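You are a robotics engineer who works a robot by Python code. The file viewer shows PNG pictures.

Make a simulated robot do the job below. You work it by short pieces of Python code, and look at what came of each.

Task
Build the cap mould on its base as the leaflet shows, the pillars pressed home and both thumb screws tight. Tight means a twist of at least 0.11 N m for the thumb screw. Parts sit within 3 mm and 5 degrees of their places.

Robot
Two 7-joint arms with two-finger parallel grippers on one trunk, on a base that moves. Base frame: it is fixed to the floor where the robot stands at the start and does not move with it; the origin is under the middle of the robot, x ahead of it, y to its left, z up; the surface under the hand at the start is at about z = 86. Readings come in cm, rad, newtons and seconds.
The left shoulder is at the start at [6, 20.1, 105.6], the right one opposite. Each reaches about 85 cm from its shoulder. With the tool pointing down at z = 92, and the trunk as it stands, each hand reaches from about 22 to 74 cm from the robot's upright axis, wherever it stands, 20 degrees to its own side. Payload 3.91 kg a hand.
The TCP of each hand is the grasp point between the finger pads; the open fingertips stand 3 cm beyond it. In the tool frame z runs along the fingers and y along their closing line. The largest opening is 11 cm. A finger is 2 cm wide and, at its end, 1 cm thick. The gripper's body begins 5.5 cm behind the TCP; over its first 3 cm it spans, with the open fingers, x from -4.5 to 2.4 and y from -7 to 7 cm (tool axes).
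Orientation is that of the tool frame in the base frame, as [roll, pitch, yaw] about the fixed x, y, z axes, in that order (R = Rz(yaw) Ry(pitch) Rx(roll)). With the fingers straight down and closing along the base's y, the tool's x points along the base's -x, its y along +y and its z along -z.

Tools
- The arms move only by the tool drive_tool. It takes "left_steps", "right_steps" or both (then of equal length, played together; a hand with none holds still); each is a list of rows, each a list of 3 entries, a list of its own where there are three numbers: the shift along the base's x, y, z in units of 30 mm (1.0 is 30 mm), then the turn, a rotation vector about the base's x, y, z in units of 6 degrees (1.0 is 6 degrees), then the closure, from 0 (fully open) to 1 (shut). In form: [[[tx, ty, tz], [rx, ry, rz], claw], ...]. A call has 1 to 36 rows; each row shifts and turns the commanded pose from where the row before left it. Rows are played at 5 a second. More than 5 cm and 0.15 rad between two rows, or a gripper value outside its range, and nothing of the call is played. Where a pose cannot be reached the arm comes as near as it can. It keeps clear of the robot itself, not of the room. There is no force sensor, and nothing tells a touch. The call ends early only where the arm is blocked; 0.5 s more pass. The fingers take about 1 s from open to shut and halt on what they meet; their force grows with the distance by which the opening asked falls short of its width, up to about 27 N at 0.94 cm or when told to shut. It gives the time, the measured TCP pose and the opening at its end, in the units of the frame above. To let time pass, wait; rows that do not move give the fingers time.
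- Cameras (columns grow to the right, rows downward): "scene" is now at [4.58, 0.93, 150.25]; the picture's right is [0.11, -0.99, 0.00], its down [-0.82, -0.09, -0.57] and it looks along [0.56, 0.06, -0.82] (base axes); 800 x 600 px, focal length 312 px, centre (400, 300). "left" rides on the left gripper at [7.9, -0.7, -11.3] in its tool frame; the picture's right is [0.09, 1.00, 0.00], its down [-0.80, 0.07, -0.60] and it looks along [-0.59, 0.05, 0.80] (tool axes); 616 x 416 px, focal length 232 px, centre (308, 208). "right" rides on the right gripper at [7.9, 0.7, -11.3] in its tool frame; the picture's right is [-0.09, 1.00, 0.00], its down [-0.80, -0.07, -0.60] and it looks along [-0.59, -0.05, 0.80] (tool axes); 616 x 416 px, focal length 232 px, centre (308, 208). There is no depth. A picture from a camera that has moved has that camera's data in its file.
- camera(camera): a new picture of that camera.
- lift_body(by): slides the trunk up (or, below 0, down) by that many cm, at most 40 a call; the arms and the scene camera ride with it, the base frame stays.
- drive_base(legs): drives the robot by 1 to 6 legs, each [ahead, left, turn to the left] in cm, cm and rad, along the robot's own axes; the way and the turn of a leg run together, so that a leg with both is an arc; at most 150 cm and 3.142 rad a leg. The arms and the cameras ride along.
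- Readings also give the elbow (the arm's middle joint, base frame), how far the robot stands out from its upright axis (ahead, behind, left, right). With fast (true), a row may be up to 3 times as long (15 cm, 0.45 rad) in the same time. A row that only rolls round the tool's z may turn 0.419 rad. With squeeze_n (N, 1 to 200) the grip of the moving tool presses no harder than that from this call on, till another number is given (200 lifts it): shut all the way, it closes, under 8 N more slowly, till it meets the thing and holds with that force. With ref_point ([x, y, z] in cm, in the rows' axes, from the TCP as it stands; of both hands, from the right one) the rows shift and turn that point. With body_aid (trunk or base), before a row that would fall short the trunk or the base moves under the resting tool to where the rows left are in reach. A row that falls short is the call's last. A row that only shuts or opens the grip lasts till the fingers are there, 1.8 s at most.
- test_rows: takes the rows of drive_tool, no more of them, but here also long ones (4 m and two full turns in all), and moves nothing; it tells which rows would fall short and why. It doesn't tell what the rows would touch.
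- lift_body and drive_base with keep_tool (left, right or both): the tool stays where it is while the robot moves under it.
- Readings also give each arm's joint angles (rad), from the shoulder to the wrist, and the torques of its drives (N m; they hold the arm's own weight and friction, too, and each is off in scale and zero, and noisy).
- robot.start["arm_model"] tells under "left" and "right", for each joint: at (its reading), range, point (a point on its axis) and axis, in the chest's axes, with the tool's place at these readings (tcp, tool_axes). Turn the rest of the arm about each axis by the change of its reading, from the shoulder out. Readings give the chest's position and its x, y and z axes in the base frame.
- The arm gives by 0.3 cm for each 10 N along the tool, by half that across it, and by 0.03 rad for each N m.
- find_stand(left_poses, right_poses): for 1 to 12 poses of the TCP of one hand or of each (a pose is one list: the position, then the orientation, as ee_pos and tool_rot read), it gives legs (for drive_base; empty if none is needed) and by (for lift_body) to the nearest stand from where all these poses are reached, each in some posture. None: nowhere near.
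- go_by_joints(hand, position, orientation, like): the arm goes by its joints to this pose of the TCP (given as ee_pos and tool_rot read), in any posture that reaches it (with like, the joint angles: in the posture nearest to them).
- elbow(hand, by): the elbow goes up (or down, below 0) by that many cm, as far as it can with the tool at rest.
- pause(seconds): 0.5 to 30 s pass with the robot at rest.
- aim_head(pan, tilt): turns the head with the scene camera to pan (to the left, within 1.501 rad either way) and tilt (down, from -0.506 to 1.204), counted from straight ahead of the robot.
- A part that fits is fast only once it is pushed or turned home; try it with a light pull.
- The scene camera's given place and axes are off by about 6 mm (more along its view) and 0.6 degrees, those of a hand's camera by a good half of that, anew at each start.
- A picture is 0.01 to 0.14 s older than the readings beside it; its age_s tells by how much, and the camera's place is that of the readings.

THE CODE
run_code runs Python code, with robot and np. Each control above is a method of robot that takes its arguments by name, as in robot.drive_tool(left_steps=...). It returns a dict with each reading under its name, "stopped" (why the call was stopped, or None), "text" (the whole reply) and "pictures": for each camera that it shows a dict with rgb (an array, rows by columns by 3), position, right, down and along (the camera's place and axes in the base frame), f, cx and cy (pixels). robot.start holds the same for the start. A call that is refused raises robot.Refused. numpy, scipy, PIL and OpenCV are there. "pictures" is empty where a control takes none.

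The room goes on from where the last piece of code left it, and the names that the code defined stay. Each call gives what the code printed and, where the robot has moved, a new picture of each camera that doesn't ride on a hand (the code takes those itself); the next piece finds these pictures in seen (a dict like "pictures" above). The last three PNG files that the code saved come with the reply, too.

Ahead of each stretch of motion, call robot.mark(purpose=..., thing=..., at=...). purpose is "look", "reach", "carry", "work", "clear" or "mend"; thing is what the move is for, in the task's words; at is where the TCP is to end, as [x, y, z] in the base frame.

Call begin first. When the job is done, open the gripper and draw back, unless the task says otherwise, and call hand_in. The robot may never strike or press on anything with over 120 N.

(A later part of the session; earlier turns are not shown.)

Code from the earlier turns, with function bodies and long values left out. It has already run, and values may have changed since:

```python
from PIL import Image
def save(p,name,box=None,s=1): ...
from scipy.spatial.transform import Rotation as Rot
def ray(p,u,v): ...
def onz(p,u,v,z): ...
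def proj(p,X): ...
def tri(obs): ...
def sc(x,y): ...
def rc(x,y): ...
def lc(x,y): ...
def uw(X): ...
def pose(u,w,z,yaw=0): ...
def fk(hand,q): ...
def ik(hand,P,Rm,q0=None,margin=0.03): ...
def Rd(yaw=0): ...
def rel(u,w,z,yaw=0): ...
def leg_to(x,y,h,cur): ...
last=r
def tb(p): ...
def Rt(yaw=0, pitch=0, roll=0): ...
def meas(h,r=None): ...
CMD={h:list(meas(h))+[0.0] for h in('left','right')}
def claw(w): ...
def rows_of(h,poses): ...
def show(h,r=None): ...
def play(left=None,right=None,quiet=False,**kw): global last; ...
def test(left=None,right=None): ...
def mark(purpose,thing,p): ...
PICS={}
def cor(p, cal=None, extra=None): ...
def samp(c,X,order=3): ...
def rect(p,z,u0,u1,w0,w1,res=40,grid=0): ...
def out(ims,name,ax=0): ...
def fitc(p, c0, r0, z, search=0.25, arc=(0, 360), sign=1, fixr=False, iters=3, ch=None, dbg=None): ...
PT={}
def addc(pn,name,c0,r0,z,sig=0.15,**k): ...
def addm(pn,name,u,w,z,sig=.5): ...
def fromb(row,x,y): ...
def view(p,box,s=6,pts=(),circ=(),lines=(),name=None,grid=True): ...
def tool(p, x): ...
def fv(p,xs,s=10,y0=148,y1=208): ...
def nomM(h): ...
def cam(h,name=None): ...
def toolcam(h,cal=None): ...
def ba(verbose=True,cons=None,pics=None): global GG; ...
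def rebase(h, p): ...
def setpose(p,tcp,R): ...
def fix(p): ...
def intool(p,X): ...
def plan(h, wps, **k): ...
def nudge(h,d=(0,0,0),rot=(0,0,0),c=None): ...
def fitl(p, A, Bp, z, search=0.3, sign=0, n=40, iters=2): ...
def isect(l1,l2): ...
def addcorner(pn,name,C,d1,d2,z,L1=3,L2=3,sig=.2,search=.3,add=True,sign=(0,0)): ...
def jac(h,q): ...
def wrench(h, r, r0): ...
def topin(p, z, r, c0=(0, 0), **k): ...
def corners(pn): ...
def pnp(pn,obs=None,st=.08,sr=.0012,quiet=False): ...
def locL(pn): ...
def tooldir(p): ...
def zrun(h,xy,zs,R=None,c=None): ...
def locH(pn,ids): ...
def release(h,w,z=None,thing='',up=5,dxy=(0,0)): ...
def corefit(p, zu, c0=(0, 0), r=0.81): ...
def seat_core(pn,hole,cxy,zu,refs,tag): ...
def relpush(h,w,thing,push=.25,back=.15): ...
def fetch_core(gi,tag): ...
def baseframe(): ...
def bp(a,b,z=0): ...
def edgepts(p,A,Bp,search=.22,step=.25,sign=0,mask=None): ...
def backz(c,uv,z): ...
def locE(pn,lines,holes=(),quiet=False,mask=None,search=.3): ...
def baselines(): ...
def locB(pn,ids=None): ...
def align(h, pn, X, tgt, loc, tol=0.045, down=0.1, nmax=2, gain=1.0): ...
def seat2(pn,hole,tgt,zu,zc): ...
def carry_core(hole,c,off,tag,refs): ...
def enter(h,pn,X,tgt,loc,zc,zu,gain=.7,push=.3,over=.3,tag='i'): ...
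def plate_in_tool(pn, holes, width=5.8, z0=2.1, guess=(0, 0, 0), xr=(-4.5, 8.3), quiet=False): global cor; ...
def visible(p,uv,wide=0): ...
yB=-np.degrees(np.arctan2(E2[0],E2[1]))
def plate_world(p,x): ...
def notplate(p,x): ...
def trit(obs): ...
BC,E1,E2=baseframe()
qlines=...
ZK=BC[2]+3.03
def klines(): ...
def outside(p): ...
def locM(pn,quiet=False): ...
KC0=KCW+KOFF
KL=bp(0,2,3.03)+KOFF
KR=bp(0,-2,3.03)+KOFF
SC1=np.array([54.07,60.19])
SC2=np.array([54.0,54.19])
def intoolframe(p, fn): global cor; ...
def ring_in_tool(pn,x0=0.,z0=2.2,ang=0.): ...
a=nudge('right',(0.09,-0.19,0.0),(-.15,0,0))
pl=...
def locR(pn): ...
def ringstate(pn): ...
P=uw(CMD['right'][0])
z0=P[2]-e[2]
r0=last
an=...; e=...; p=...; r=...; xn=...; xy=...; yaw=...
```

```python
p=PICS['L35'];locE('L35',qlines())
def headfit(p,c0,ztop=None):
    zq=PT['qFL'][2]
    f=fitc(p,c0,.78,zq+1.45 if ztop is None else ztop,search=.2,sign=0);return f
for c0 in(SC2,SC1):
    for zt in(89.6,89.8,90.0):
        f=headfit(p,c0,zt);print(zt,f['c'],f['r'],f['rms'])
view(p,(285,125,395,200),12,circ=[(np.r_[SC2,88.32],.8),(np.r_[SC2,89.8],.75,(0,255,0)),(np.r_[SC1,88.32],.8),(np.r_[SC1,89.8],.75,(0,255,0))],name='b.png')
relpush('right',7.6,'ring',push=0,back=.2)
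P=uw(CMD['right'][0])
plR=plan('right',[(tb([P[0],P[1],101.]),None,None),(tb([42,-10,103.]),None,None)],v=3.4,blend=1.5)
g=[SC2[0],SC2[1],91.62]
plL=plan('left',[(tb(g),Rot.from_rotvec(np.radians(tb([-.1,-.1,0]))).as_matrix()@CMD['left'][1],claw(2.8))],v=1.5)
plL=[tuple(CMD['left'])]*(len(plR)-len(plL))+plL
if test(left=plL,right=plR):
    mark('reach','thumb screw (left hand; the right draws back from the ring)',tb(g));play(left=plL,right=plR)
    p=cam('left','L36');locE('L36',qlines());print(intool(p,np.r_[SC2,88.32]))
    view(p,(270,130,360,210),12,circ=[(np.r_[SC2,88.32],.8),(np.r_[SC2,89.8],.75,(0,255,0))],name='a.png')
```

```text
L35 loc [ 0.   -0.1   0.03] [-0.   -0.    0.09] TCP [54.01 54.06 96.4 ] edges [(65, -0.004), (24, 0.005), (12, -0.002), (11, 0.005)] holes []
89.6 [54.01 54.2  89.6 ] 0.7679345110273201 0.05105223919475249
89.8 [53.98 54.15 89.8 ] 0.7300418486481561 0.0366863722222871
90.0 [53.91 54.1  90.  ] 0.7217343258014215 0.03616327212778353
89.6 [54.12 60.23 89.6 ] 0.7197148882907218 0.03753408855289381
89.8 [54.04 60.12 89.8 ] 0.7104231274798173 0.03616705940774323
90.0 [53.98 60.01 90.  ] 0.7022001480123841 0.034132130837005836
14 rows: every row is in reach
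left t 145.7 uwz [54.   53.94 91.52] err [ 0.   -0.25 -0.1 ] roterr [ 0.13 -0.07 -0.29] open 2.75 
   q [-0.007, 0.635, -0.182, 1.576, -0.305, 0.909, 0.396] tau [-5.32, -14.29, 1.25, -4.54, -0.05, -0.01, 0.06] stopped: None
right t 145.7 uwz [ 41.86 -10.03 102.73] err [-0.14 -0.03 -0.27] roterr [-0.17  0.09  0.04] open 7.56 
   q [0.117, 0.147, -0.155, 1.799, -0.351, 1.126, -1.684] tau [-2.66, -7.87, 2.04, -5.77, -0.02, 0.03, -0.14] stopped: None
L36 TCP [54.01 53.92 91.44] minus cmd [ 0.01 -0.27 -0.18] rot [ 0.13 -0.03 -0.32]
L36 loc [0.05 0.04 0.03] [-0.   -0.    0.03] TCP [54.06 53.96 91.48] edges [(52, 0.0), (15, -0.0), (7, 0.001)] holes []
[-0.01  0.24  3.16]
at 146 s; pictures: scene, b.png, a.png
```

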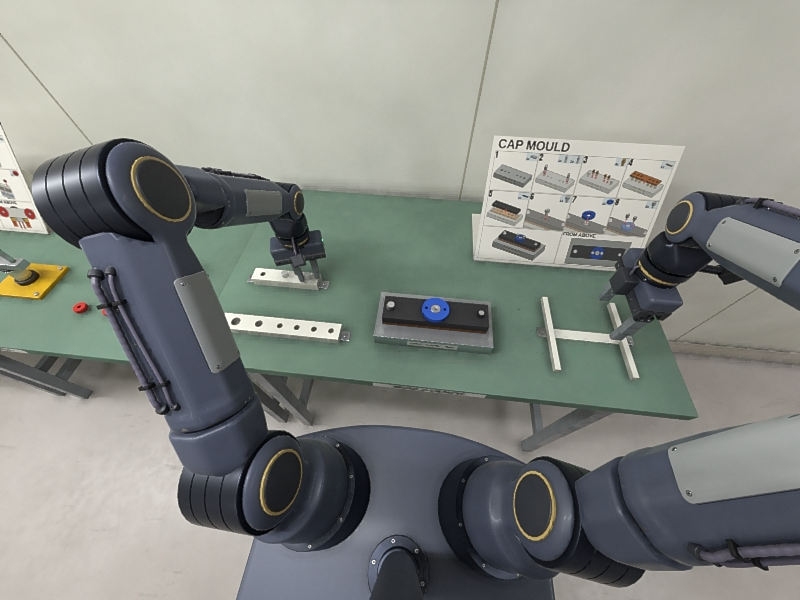

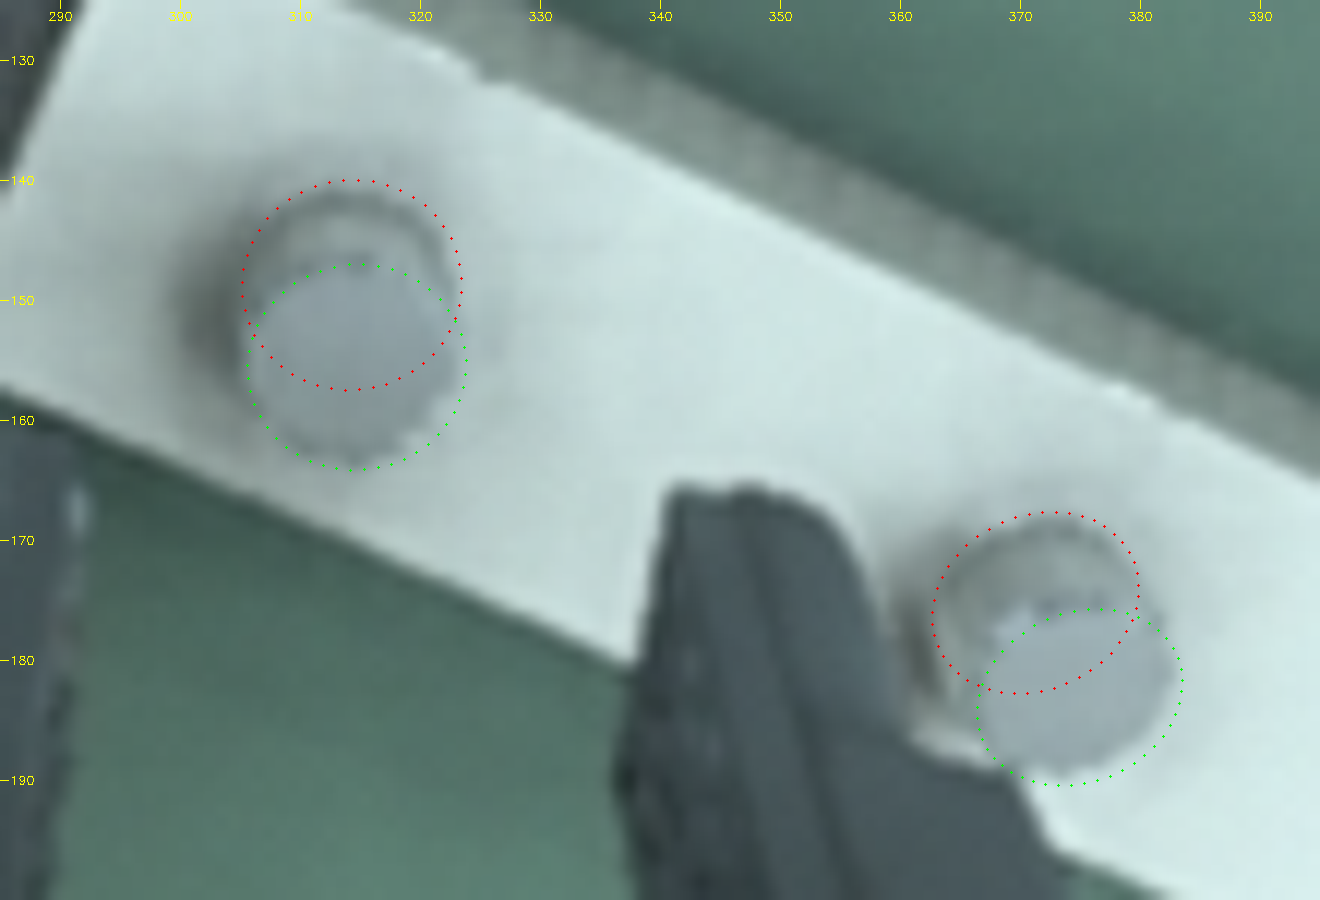

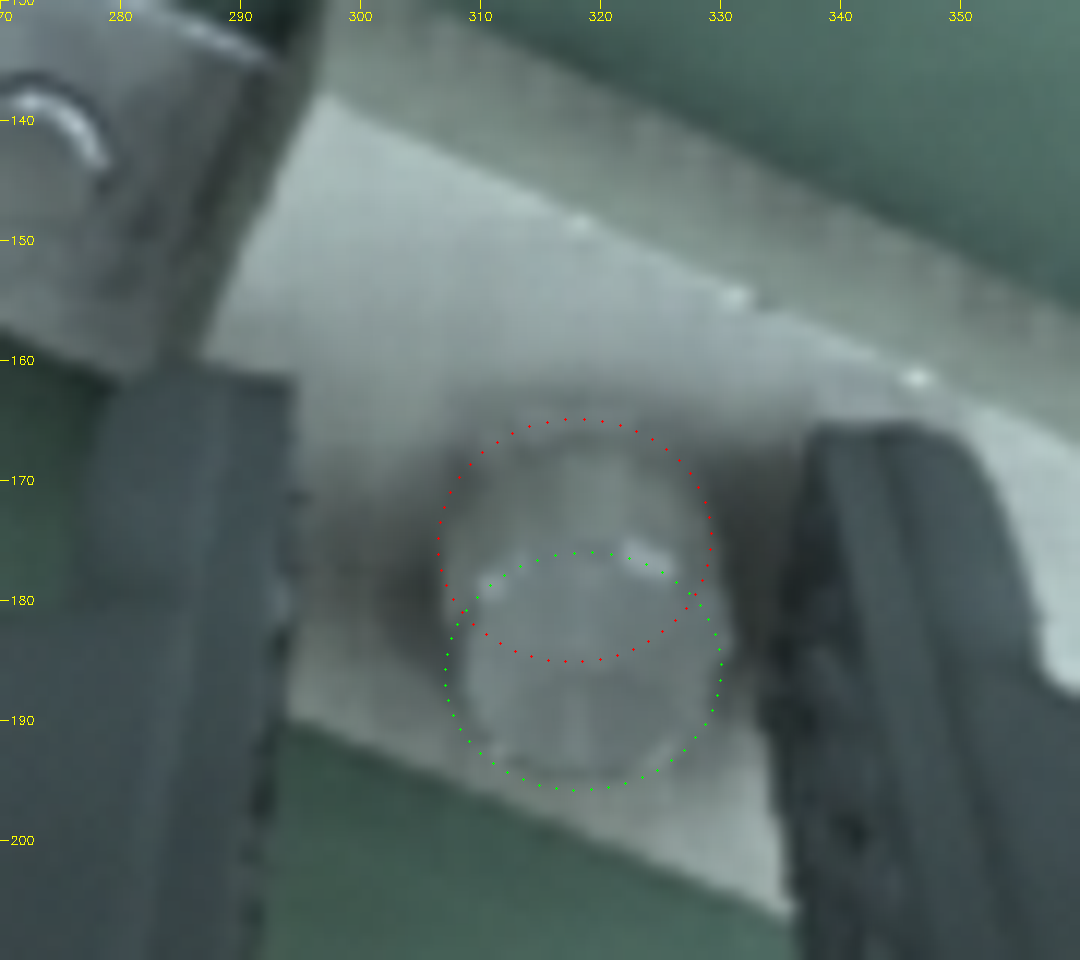

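```python
a=nudge('left',(-0.08,0.23,0.08))
play(left=[a,(a[0],a[1],1.0)])
p=cam('left','L37');locE('L37',qlines());cs=intool(p,np.r_[SC2,88.32]);print(cs)
im1=view(p,(290,140,340,205),12,circ=[(np.r_[SC2,88.32],.76),(np.r_[SC2,89.72],.7,(0,255,0))])
assert 1.2<p['open']<1.7
ZR=ZK+1.04
P=uw(CMD['left'][0]);xy=KR[:2]+[0.03,.12];zh=ZR+cs[2]+2.1+.7;Y0=110
pl=plan('left',[(tb(P+[0,0,5]),None,None),(tb([50,40,102.]),Rt(60),None),(tb([*xy,102.4]),Rt(Y0),None),(tb([*xy,zh]),None,None)],v=3.4,wv=.135,blend=1.3)
if test(left=pl):
    mark('carry','thumb screw',tb([*xy,ZR+cs[2]]));play(left=pl);p=cam('left','L38');save(p,'l.png',s=2);locM('L38')
    out([im1,view(p,(290,140,340,205),12,circ=[(KR+[0,0,1.04],.335),(tool(p,[cs[0],0,cs[2]]),.76,(0,255,0)),(tool(p,[cs[0],0,cs[2]+2]),.27,(0,255,0))])],'a.png',1)
    print(last['text'])
```

```text
left t 146.6 uwz [53.98 54.2  91.49] err [ 0.06 -0.22 -0.21] roterr [ 0.23  0.02 -0.29] open 1.37 
   q [-0.003, 0.632, -0.182, 1.576, -0.305, 0.913, 0.391] tau [-5.42, -14.33, 1.49, -4.54, -0.03, -0.01, 0.01] stopped: None
L37 TCP [53.97 54.22 91.48] minus cmd [ 0.05 -0.2  -0.22] rot [ 0.2   0.1  -0.28]
L37 loc [ 0.04 -0.02  0.05] [-0.01 -0.01  0.02] TCP [54.01 54.2  91.54] edges [(55, 0.001), (21, 0.0), (7, 0.001)] holes []
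[ 0.02 -0.01  3.22]
16 rows: every row is in reach
left t 151.0 uwz [44.55 20.3  99.48] err [-0.12 -0.07 -0.04] roterr [-0.09  0.43 -0.17] open 1.37 
   q [-0.918, 0.749, -0.347, 1.571, -0.049, 1.068, 2.583] tau [-3.74, -13.23, 0.06, -5.55, 0.01, 0.04, -0.02] stopped: None
L38 TCP [44.55 20.31 99.4 ] minus cmd [-0.12 -0.05 -0.13] rot [-0.07  0.34 -0.21]
L38 loc [ 0.06 -0.01 -0.01] [ 0.   -0.   -0.03] TCP [44.61 20.31 99.39] edges [(49, -0.001), (88, 0.002), (19, -0.002)] holes []
time_s: 151.0
left_ee_pos: [48.2, 8.58, 99.48]
left_tool_rot: [3.134, 0.001, -1.476]
left_opening: 1.37
left_joint angles: [-0.918, 0.749, -0.347, 1.571, -0.049, 1.068, 2.583]
left_joint torques: [-3.74, -13.23, 0.06, -5.55, 0.01, 0.04, -0.02]
left_elbow: [31.76, 30.42, 135.02]
right_ee_pos: [38.1, -20.1, 102.76]
right_tool_rot: [3.14, -0.001, -1.84]
right_opening: 7.56
right_joint angles: [0.117, 0.148, -0.155, 1.799, -0.351, 1.124, -1.684]
right_joint torques: [-2.38, -7.46, 1.82, -5.89, 0.02, -0.03, -0.19]
right_elbow: [11.84, -9.86, 136.65]
left joints allow a turn about the tool's z of: [6.283, -1.222]
trunk travel left (down, up): [-50.0, 9.0]
robot x, y, heading: [9.26, 24.35, -0.255]
stands out: [47.7, 28.7, 29.7, 46.2]
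chest position: [9.52, 24.26, 105.58]
chest axes: [[0.9675, -0.2528, -0.0016], [0.2528, 0.9675, 0.001], [0.0013, -0.0014, 1.0]]
head pan, tilt: [0.106, 0.969]
at 151 s; pictures: scene, l.png, a.png
```

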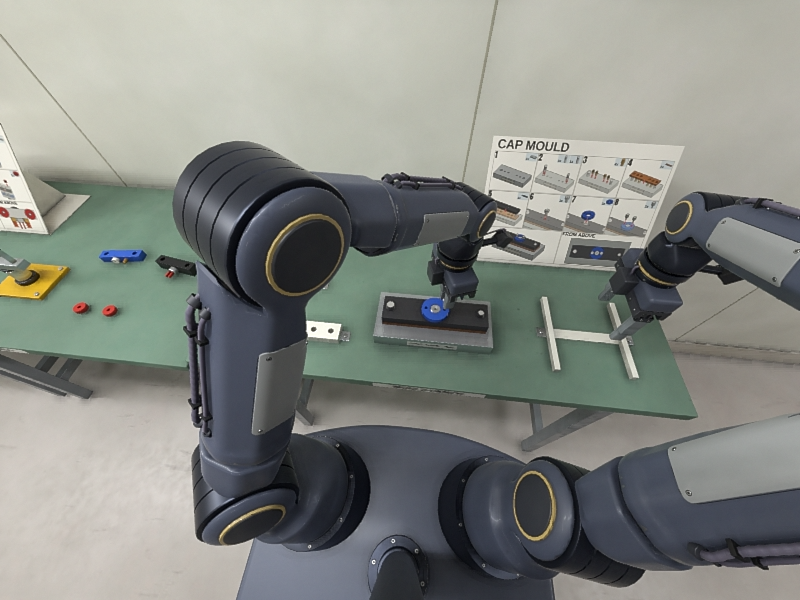

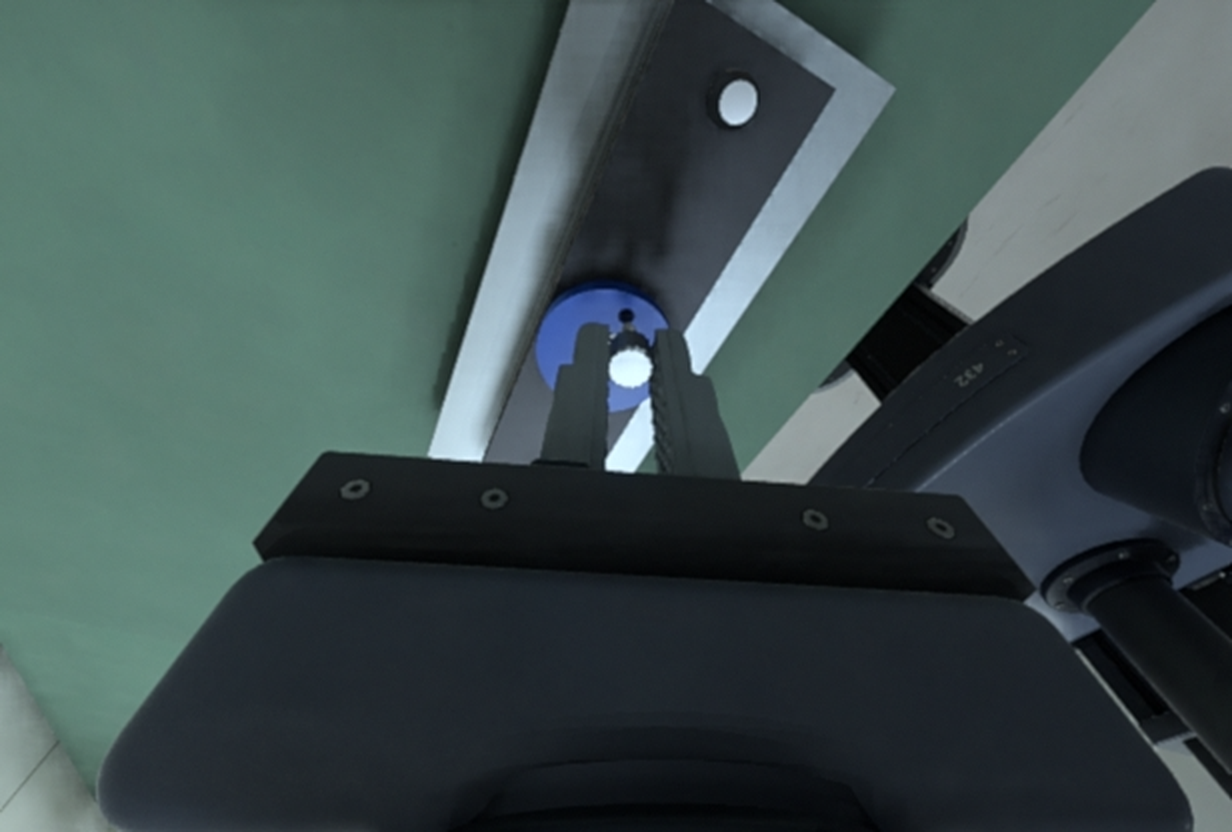

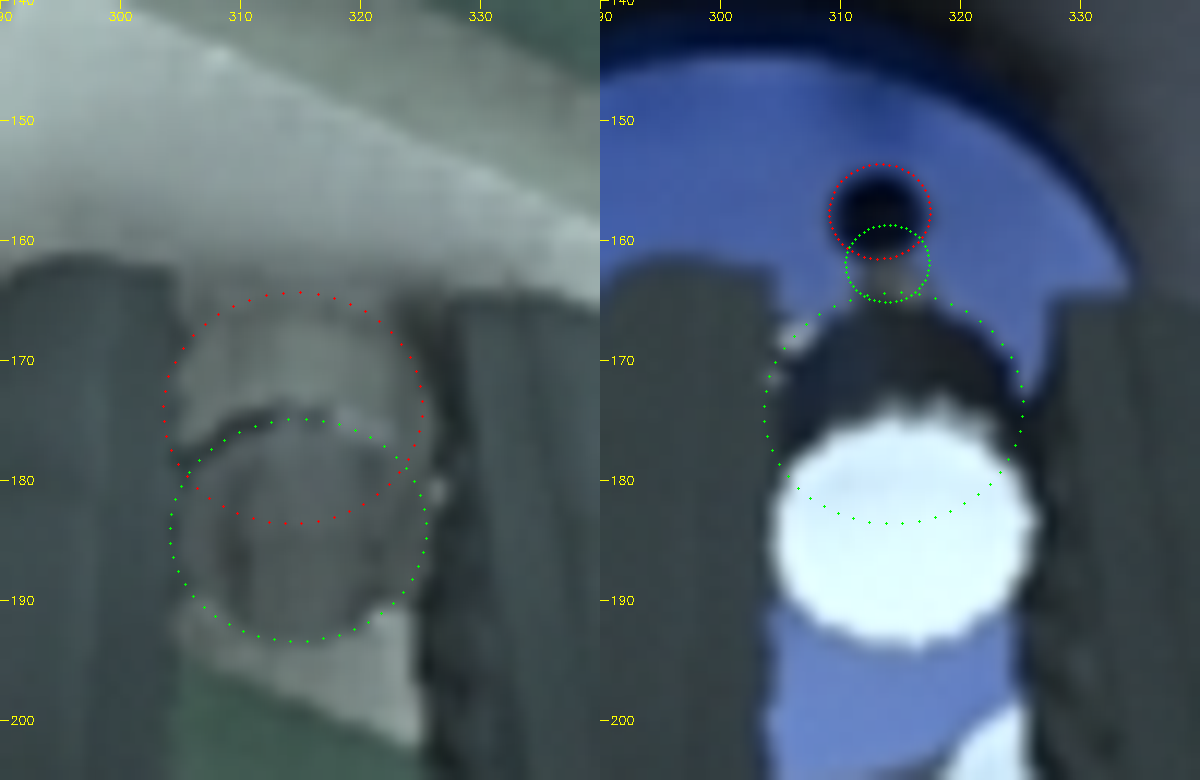

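```python
p=PICS['L38']
def screwtop(p,z=1.82,x0=0.):
    return intoolframe(p,lambda c:(lambda f:(f['c']*[1,-1,-1],round(f['r'],3),round(f['rms'],3)))(fitc(p,[x0,0],.69,-z,search=.15,sign=0)))
print(screwtop(p))
f=fitc(p,KR,.33,ZR,search=.15,arc=(190,360+20),sign=1);print(f['c']-KR,f['r'],f['rms'],intool(p,f['c']))
f=fitc(p,KC0,2.9,ZR,search=.15,arc=(220,310),sign=-1,fixr=True);print('ring rim',f['c']-KC0,f['rms'])
for z in(4.6,4.8,5.0):
    print(z,intoolframe(p,lambda c:fitc(p,[0,0],.26,-z,search=.15,sign=-1,arc=(-45,45),fixr=True)['c']))
print('under',intoolframe(p,lambda c:fitc(p,[0,0],.7,-3.22,search=.15,sign=1,arc=(-60,-20),fixr=True)['c']))
```

```text
(array([0.01, 0.02, 1.82]), np.float64(0.706), np.float64(0.01))
[0.   0.05 1.04] 0.3144678664592794 0.002463380145609373 [ 0.03 -0.06  5.88]
ring rim [-0.01  0.02  1.04] 0.007769377098101771
4.6 [ 0.14  0.01 -4.6 ]
4.8 [ 0.08 -0.13 -4.8 ]
5.0 [-0.02 -0.13 -5.  ]
under [-0.01 -0.06 -3.22]
at 151 s; pictures: none, as the robot has not moved
```

```python
HR_=KR+[0,.03,1.04];tg=np.array([.01,.01])
e=intool(p,HR_);d=tooldir(p)@[e[0]-tg[0],e[1]-tg[1],0]
play(left=[nudge('left',(d[0]*.5,d[1]*.5,-.35)),nudge('left',(d[0],d[1],-.68))],quiet=True)
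p=cam('left','L39');locM('L39');e=intool(p,HR_);print('hole in tool',e)
im1=view(p,(295,140,335,200),14,circ=[(HR_,.33)])
pn='L39'
if np.linalg.norm(e[:2]-tg)<.1:
    d=tooldir(p)@[e[0]-tg[0],e[1]-tg[1],0];P=uw(CMD['left'][0]);xy=P[:2]+d[:2]*.7;z0=P[2]-e[2];r0=last
    r=play(left=zrun('left',xy,z0+np.array([4.98,4.78,4.58])),quiet=True);pn='L40';p=cam('left',pn);locM(pn);print('hole in tool',intool(p,HR_),wrench('left',r,r0)[:3],screwtop(p))
out([im1,view(p,(295,140,335,200),14,circ=[(HR_,.33)])],'a.png',1)
```

```text
L39 TCP [44.7  20.24 98.8 ] minus cmd [-0.04 -0.11 -0.04] rot [-0.1   0.36 -0.22]
L39 loc [-0.01 -0.03 -0.09] [ 0.    0.   -0.01] TCP [44.7  20.21 98.71] edges [(49, -0.0), (85, 0.002), (20, -0.001)] holes []
hole in tool [-0.08 -0.    5.2 ]
L40 TCP [44.69 20.26 98.04] minus cmd [-0.05 -0.15 -0.18] rot [-0.18  0.33 -0.22]
L40 loc [ 0.06 -0.01  0.04] [ 0.01 -0.   -0.01] TCP [44.75 20.25 98.08] edges [(49, 0.002), (83, 0.001), (19, -0.003)] holes []
hole in tool [-0.07  0.06  4.57] [-0.56  1.14  1.11] (array([0.01, 0.02, 1.82]), np.float64(0.706), np.float64(0.009))
at 153 s; pictures: scene, a.png
```

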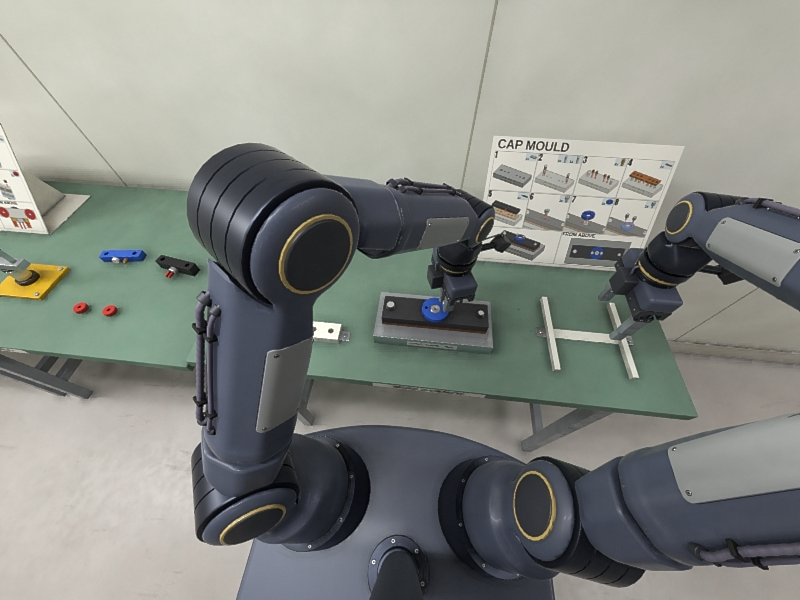

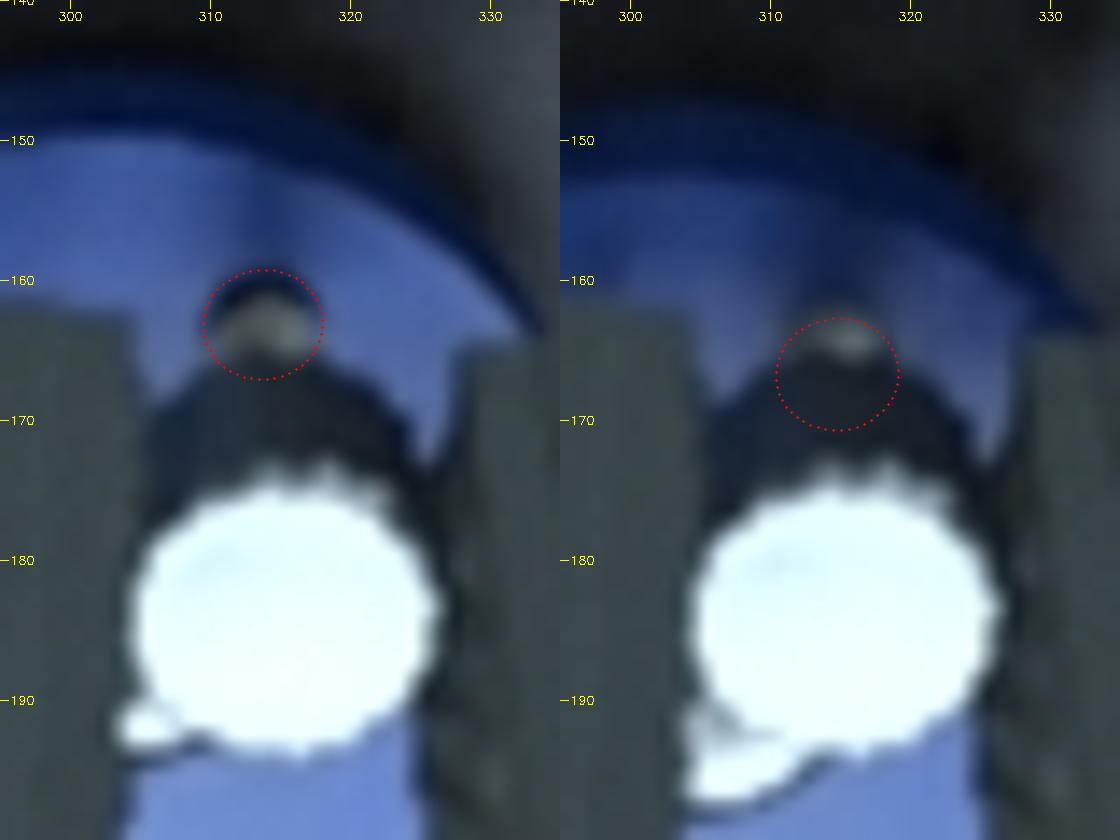

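```python
e=intool(p,HR_);d=tooldir(p)@[e[0]-tg[0],e[1]-tg[1],0];P=uw(CMD['left'][0]);xy=P[:2]+d[:2]*.7;z0=P[2]-e[2]
r=play(left=zrun('left',xy,z0+np.array([4.25,3.95,3.75,3.55])),quiet=True);pn='L41';p=cam('left',pn);locM(pn);e=intool(p,HR_);print('hole in tool',e,wrench('left',r,r0)[:3],screwtop(p))
im1=view(p,(295,140,335,200),14,circ=[(HR_,.7)])
if e[2]<3.63:
    r=play(left=zrun('left',xy,z0+np.array([3.35,3.2])),quiet=True);pn='L42';p=cam('left',pn);locM(pn);e=intool(p,HR_);print('hole in tool',e,wrench('left',r,r0)[:3],screwtop(p))
out([im1,view(p,(295,140,335,200),14,circ=[(HR_,.7)])],'a.png',1);print(z0)
```

```text
L41 TCP [44.61 20.3  97.09] minus cmd [-0.07 -0.16 -0.11] rot [-0.14  0.3  -0.24]
L41 loc [ 0.06 -0.01 -0.06] [ 0.   -0.   -0.02] TCP [44.68 20.29 97.03] edges [(50, -0.001), (78, 0.0), (18, -0.002)] holes []
hole in tool [-0.01  0.02  3.52] [-0.34 -2.34 -0.08] (array([0.03, 0.03, 1.82]), np.float64(0.703), np.float64(0.009))
L42 TCP [44.61 20.3  97.09] minus cmd [-0.07 -0.15  0.24] rot [-0.1   0.22 -0.35]
L42 loc [ 0.05 -0.02 -0.06] [-0.01 -0.    0.01] TCP [44.67 20.28 97.03] edges [(50, -0.0), (78, -0.0), (18, -0.001)] holes []
hole in tool [-0.01  0.01  3.52] [-5.07  0.06  9.96] (array([0.02, 0.02, 1.82]), np.float64(0.713), np.float64(0.008))
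93.6484829202675
at 154 s; pictures: scene, a.png
```

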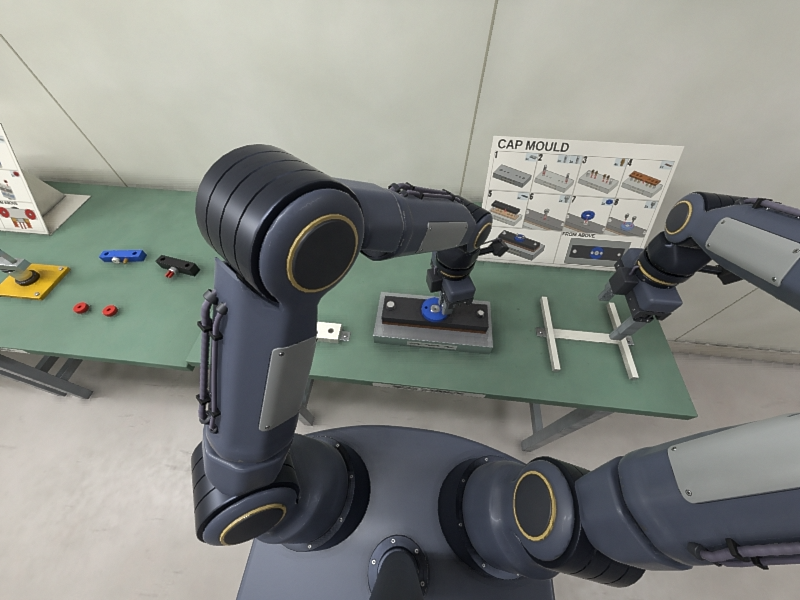

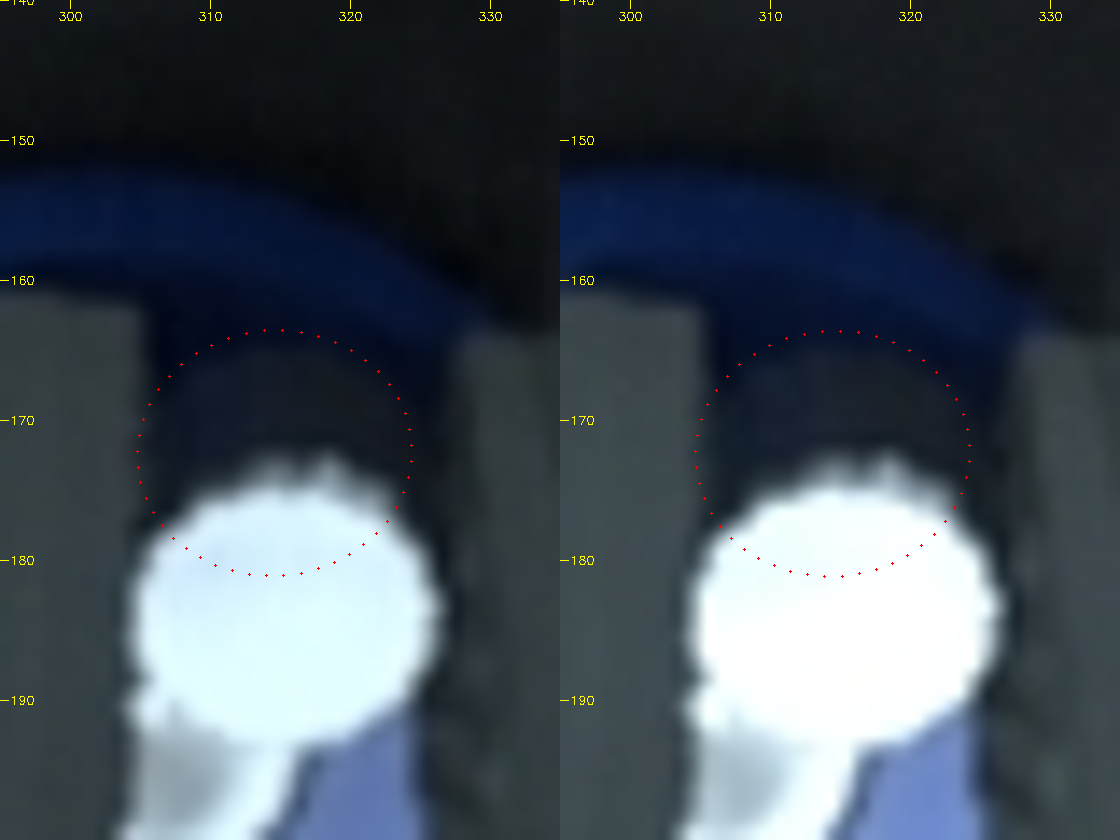

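```python
def rollrows(h,deg,step=16.,R=None):
    P,R0_,c=CMD[h];n=int(np.ceil(abs(deg)/step))+1;sp=np.ones(n);sp[0]=sp[-1]=.5;a=np.cumsum(sp)/sp.sum()*deg
    return [(P,R0_@Rot.from_euler('z',x,degrees=True).as_matrix(),c) for x in a]   # +deg: clockwise from above
def state(pn,H):
    p=cam('left',pn);locM(pn,quiet=True);e=intool(p,H);R=tooldir(p)
    print('  yaw %.1f'%np.degrees(np.arctan2(-R[1,0],-R[0,0])),'hole in tool',e,'q7',last['left_joint angles'][6],'tau',last['left_joint torques'],'open',last['left_opening'],'F',wrench('left',last,r0)[:3]);return p,e
pl=[nudge('left',(0,0,.1))]
_c=CMD['left'][:];CMD['left']=list(pl[0]);pl+=rollrows('left',160);CMD['left']=_c
if test(left=pl):
    mark('work','thumb screw',tb([*KR[:2],ZR+3.22]))
    r=play(left=pl);p,e=state('L43',HR_);print(screwtop(p));save(p,'l.png',s=2)
    print(r['text'].split('right_elbow')[1])
```

```text
12 rows: every row is in reach
left t 157.1 uwz [44.61 20.31 97.06] err [-0.07 -0.14  0.11] roterr [ 0.1  -0.11  0.08] open 1.37 
   q [-0.459, 0.78, 0.311, 1.597, -0.548, 1.098, 0.171] tau [-2.11, -13.49, 1.06, -4.76, -1.09, -0.17, -0.03] stopped: None
L43 TCP [44.6 20.3 97. ] minus cmd [-0.08 -0.15  0.06] rot [ 0.03 -0.07  0.06]
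  yaw -49.8 hole in tool [0.06 0.02 3.47] q7 0.171 tau [-2.11, -13.49, 1.06, -4.76, -1.09, -0.17, -0.03] open 1.37 F [-0.18 -4.64  1.08]
(array([-0.04,  0.01,  1.82]), np.float64(0.708), np.float64(0.012))
: [11.9, -9.36, 137.12]
left joints allow a turn about the tool's z of: [3.491, -4.014]
trunk travel left (down, up): [-50.0, 9.0]
robot x, y, heading: [9.26, 24.35, -0.255]
stands out: [47.5, 28.7, 29.4, 46.2]
chest position: [9.39, 24.34, 105.61]
chest axes: [[0.9675, -0.2527, -0.0011], [0.2527, 0.9675, 0.001], [0.0008, -0.0013, 1.0]]
head pan, tilt: [0.106, 0.969]
at 157 s; pictures: scene, l.png
```

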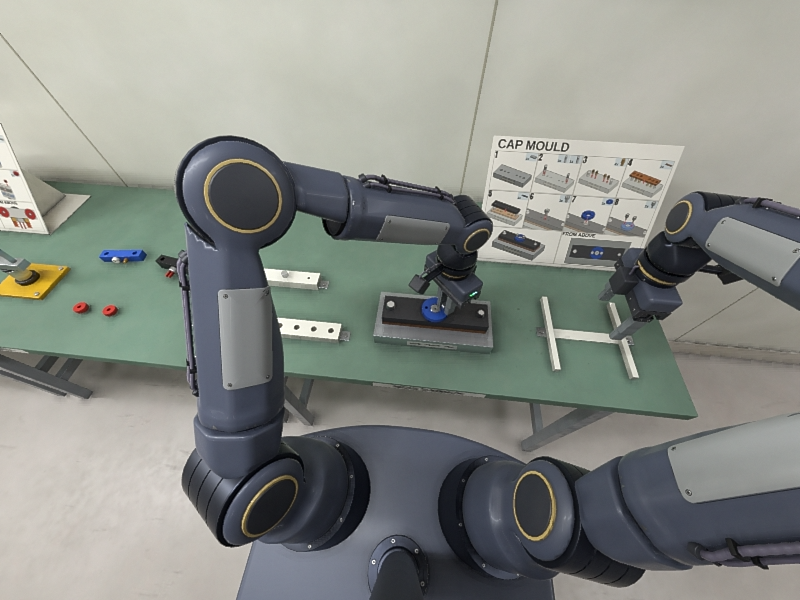

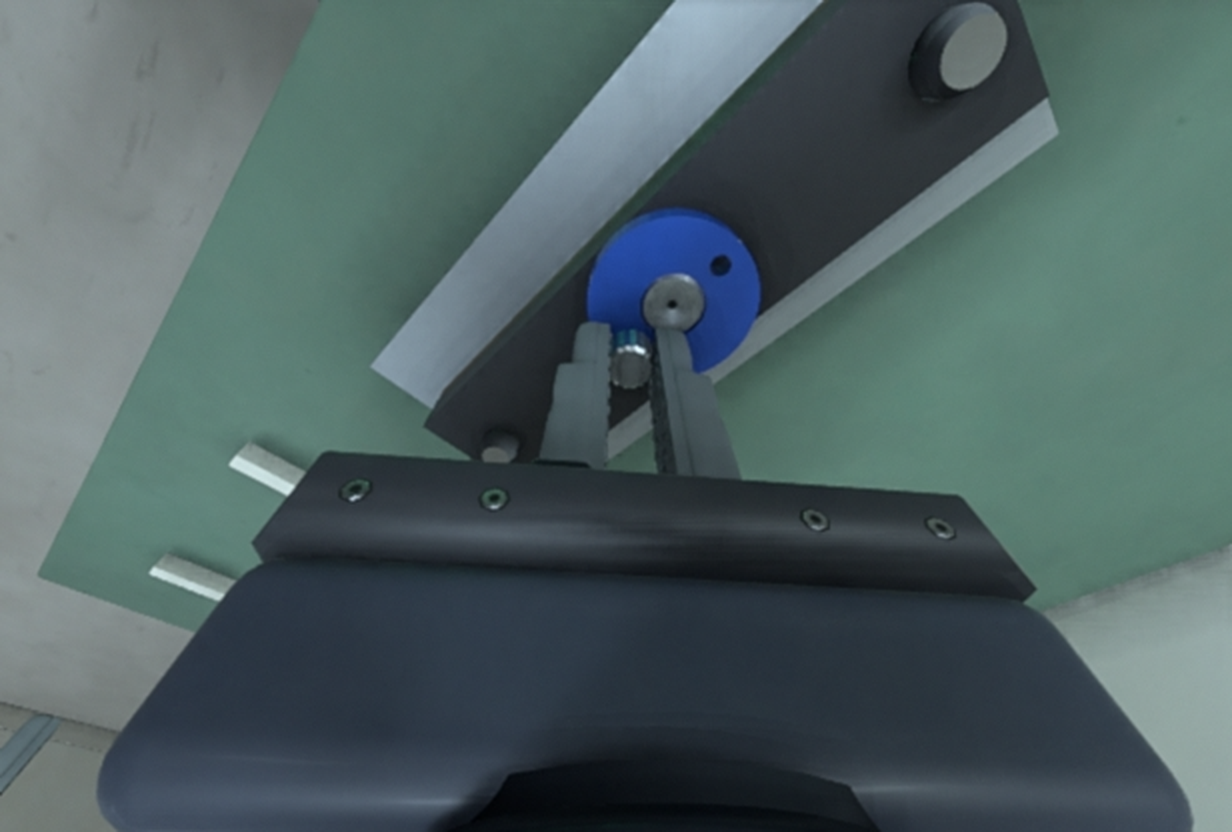

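```python
def turn(deg,dz=0.,dxy=(0,0),step=16.):
    pre=[nudge('left',(dxy[0],dxy[1],dz))] if (dz or any(dxy)) else []
    _c=CMD['left'][:]
    if pre: CMD['left']=list(pre[0])
    pl=pre+rollrows('left',deg,step);CMD['left']=_c
    assert test(left=pl);return play(left=pl,quiet=True)
r=turn(180,-.08);p,e=state('L44',HR_);print(screwtop(p),r['left_joint angles'],r['text'].split('right_elbow')[1][:90]);save(p,'l.png',s=2)
out([view(PICS[n],(295,150,335,200),12) for n in('L42','L43','L44')],'a.png',1)
```

```text
14 rows: every row is in reach
L44 TCP [44.55 20.33 96.95] minus cmd [-0.13 -0.12  0.09] rot [-0.14  0.25  0.07]
  yaw 130.1 hole in tool [ 0.   -0.01  3.41] q7 -2.684 tau [-4.55, -12.98, 3.41, -2.98, -0.24, 0.16, -0.04] open 1.37 F [ 7.83 -4.3  -1.06]
(array([0.01, 0.02, 1.82]), np.float64(0.7), np.float64(0.007)) [-0.086, 0.986, 0.929, 1.599, -0.988, 1.367, -2.684] : [12.09, -9.27, 136.79]
left joints allow a turn about the tool's z of: [0.349, -6.283]
t
at 160 s; pictures: scene, l.png, a.png
```

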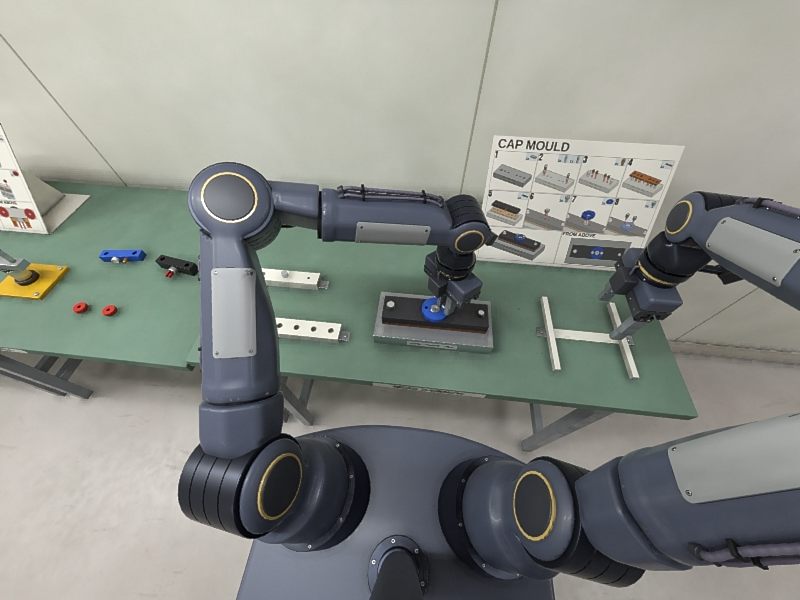

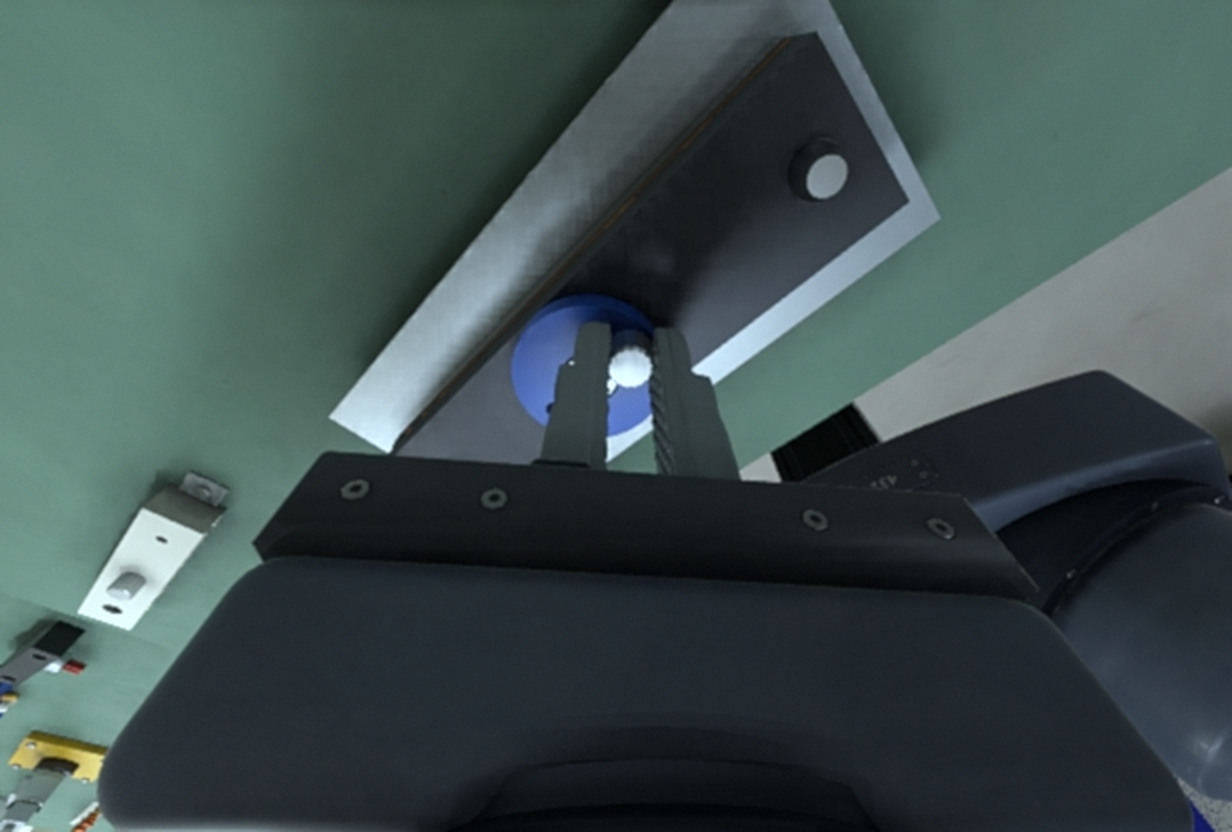

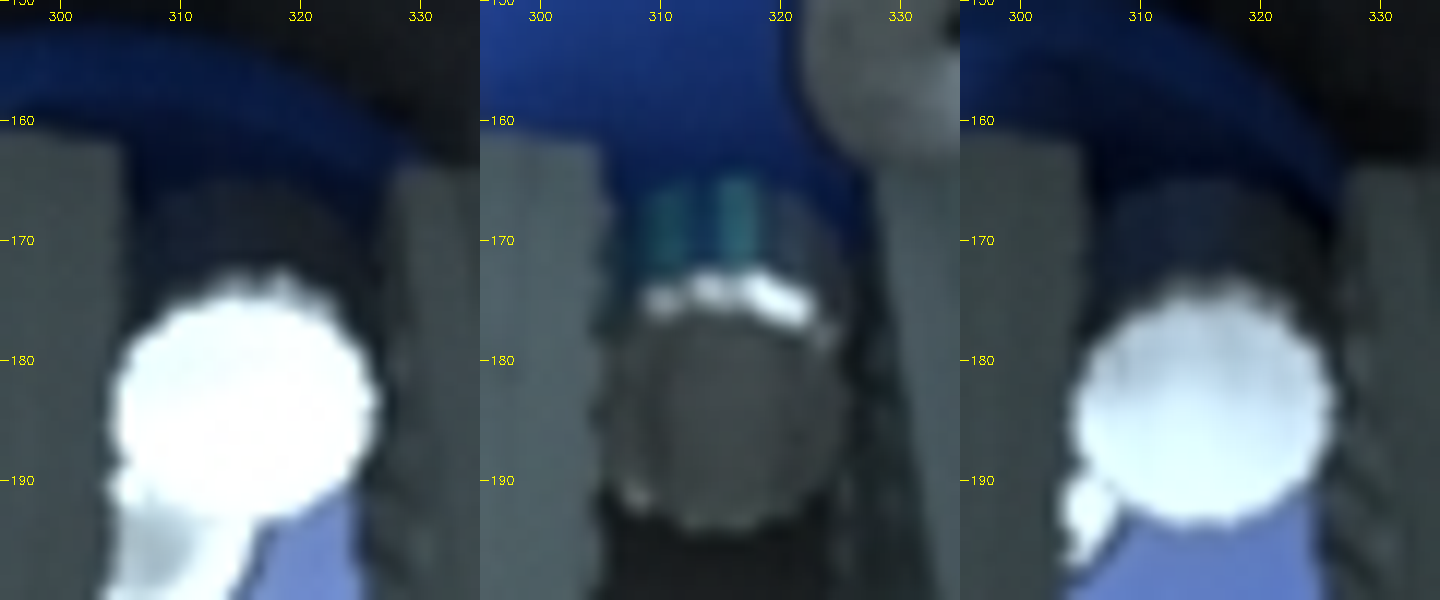

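```python
def regrip(back,dz_up,H,tag,wopen=2.6):
    a=nudge('left',(0,0,dz_up));play(left=[a,(a[0],a[1],claw(wopen))],quiet=True)
    turn(-back,step=23.);p,e=state(tag,H)
    d=tooldir(p)@[e[0],e[1],0];return p,e,d
p,e,d=regrip(340,.2,HR_,'L45')
print(screwtop(p,z=e[2]-(3.41-1.82),x0=e[0]))
im1=view(p,(285,145,345,205),12,circ=[(HR_+[0,0,1.59],.7)])
save(p,'l.png',s=2);Image.fromarray(im1).save('a.png')
```

```text
16 rows: every row is in reach
L45 TCP [44.6  20.18 96.88] minus cmd [-0.08 -0.27 -0.19] rot [-0.3   0.45  0.27]
  yaw 110.3 hole in tool [-0.05 -0.02  3.26] q7 2.583 tau [-4.12, -12.77, -0.07, -4.83, -0.08, -0.08, -0.01] open 2.6 F [0.25 0.25 0.74]
(array([-0.04, -0.  ,  1.67]), np.float64(0.702), np.float64(0.007))
at 165 s; pictures: scene, l.png, a.png
```

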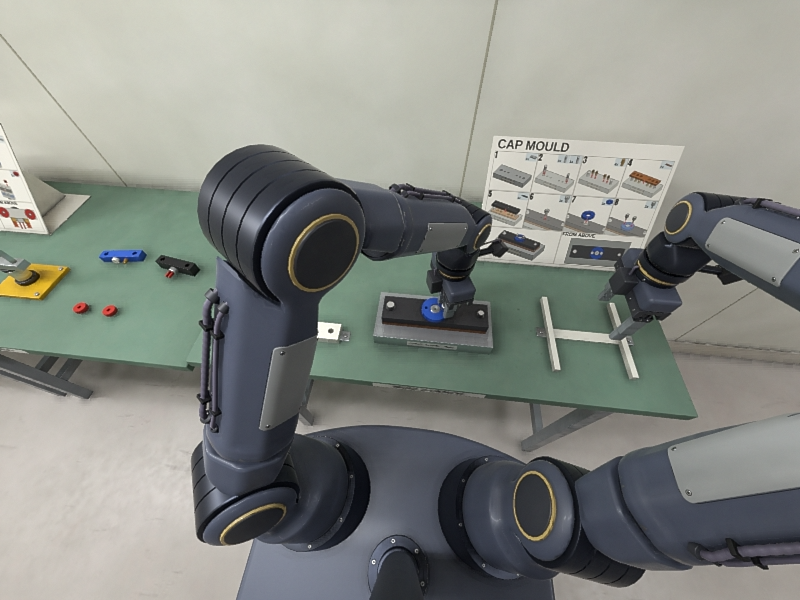

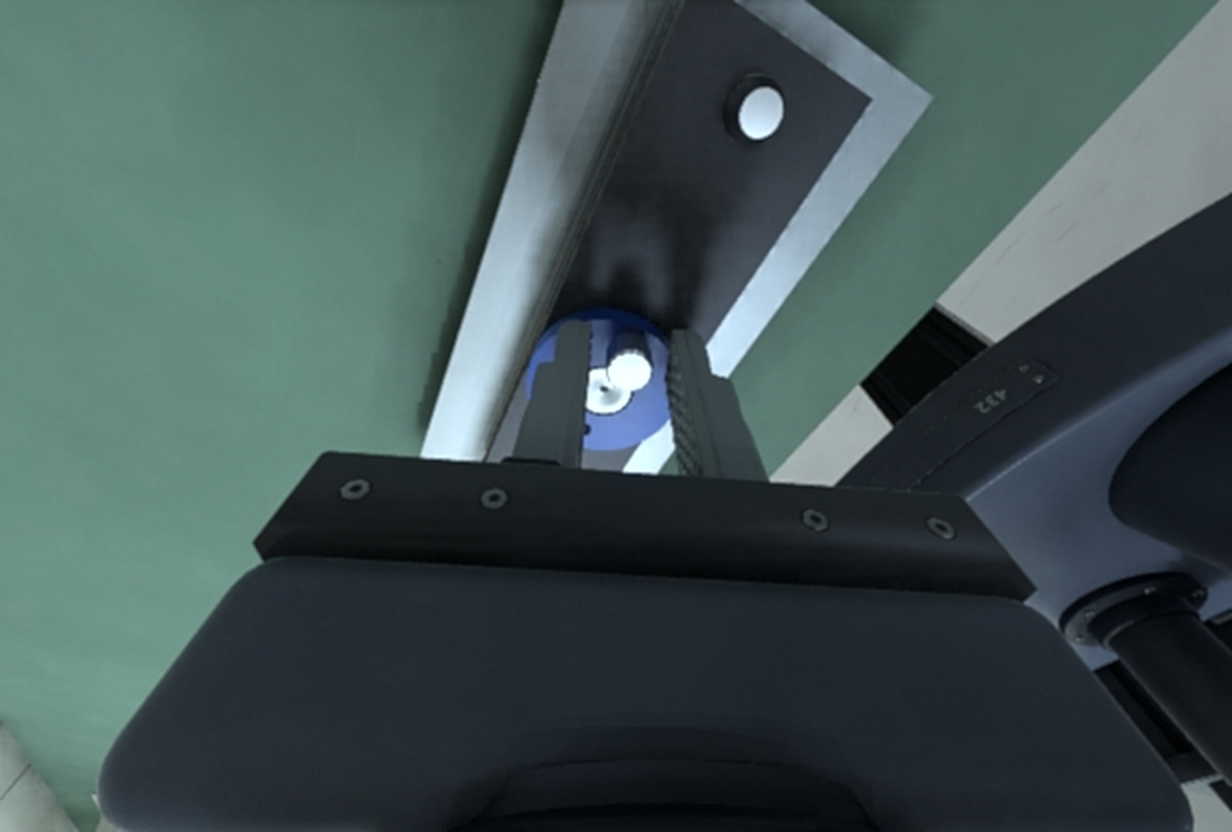

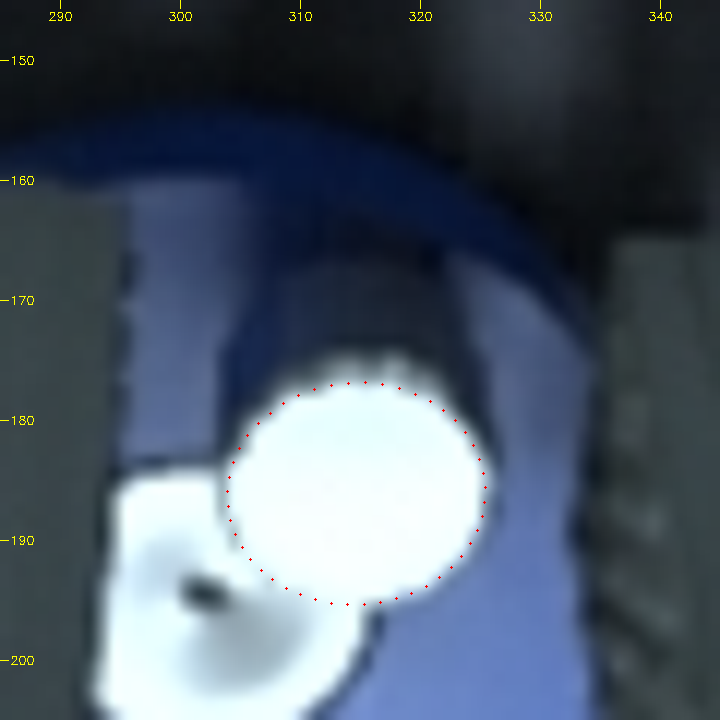

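```python
def stroke(d,dzg,deg,dz=-.12,step=20.):
    a=nudge('left',(d[0]*.7,d[1]*.7,dzg),c=1.);play(left=[a],quiet=True)
    return turn(deg,dz,step=step)
r=stroke(d,.18,340,-.14);p,e=state('L46',HR_);st=screwtop(p);print(st,'top above ring',e[2]-st[0][2])
out([view(PICS[n],(295,150,335,200),12) for n in('L44','L46')],'a.png',1)
```

```text
19 rows: every row is in reach
L46 TCP [44.73 20.26 97.04] minus cmd [ 0.05 -0.23 -0.07] rot [-0.25  0.57 -0.17]
  yaw 129.9 hole in tool [ 0.01 -0.    3.5 ] q7 -2.691 tau [-3.43, -15.11, 4.4, -5.12, -1.09, -0.2, -0.01] open 1.42 F [ 3.78 -6.29 -5.13]
(array([0.12, 0.01, 1.82]), np.float64(0.693), np.float64(0.009)) top above ring 1.6789153727309005
at 170 s; pictures: scene, a.png
```

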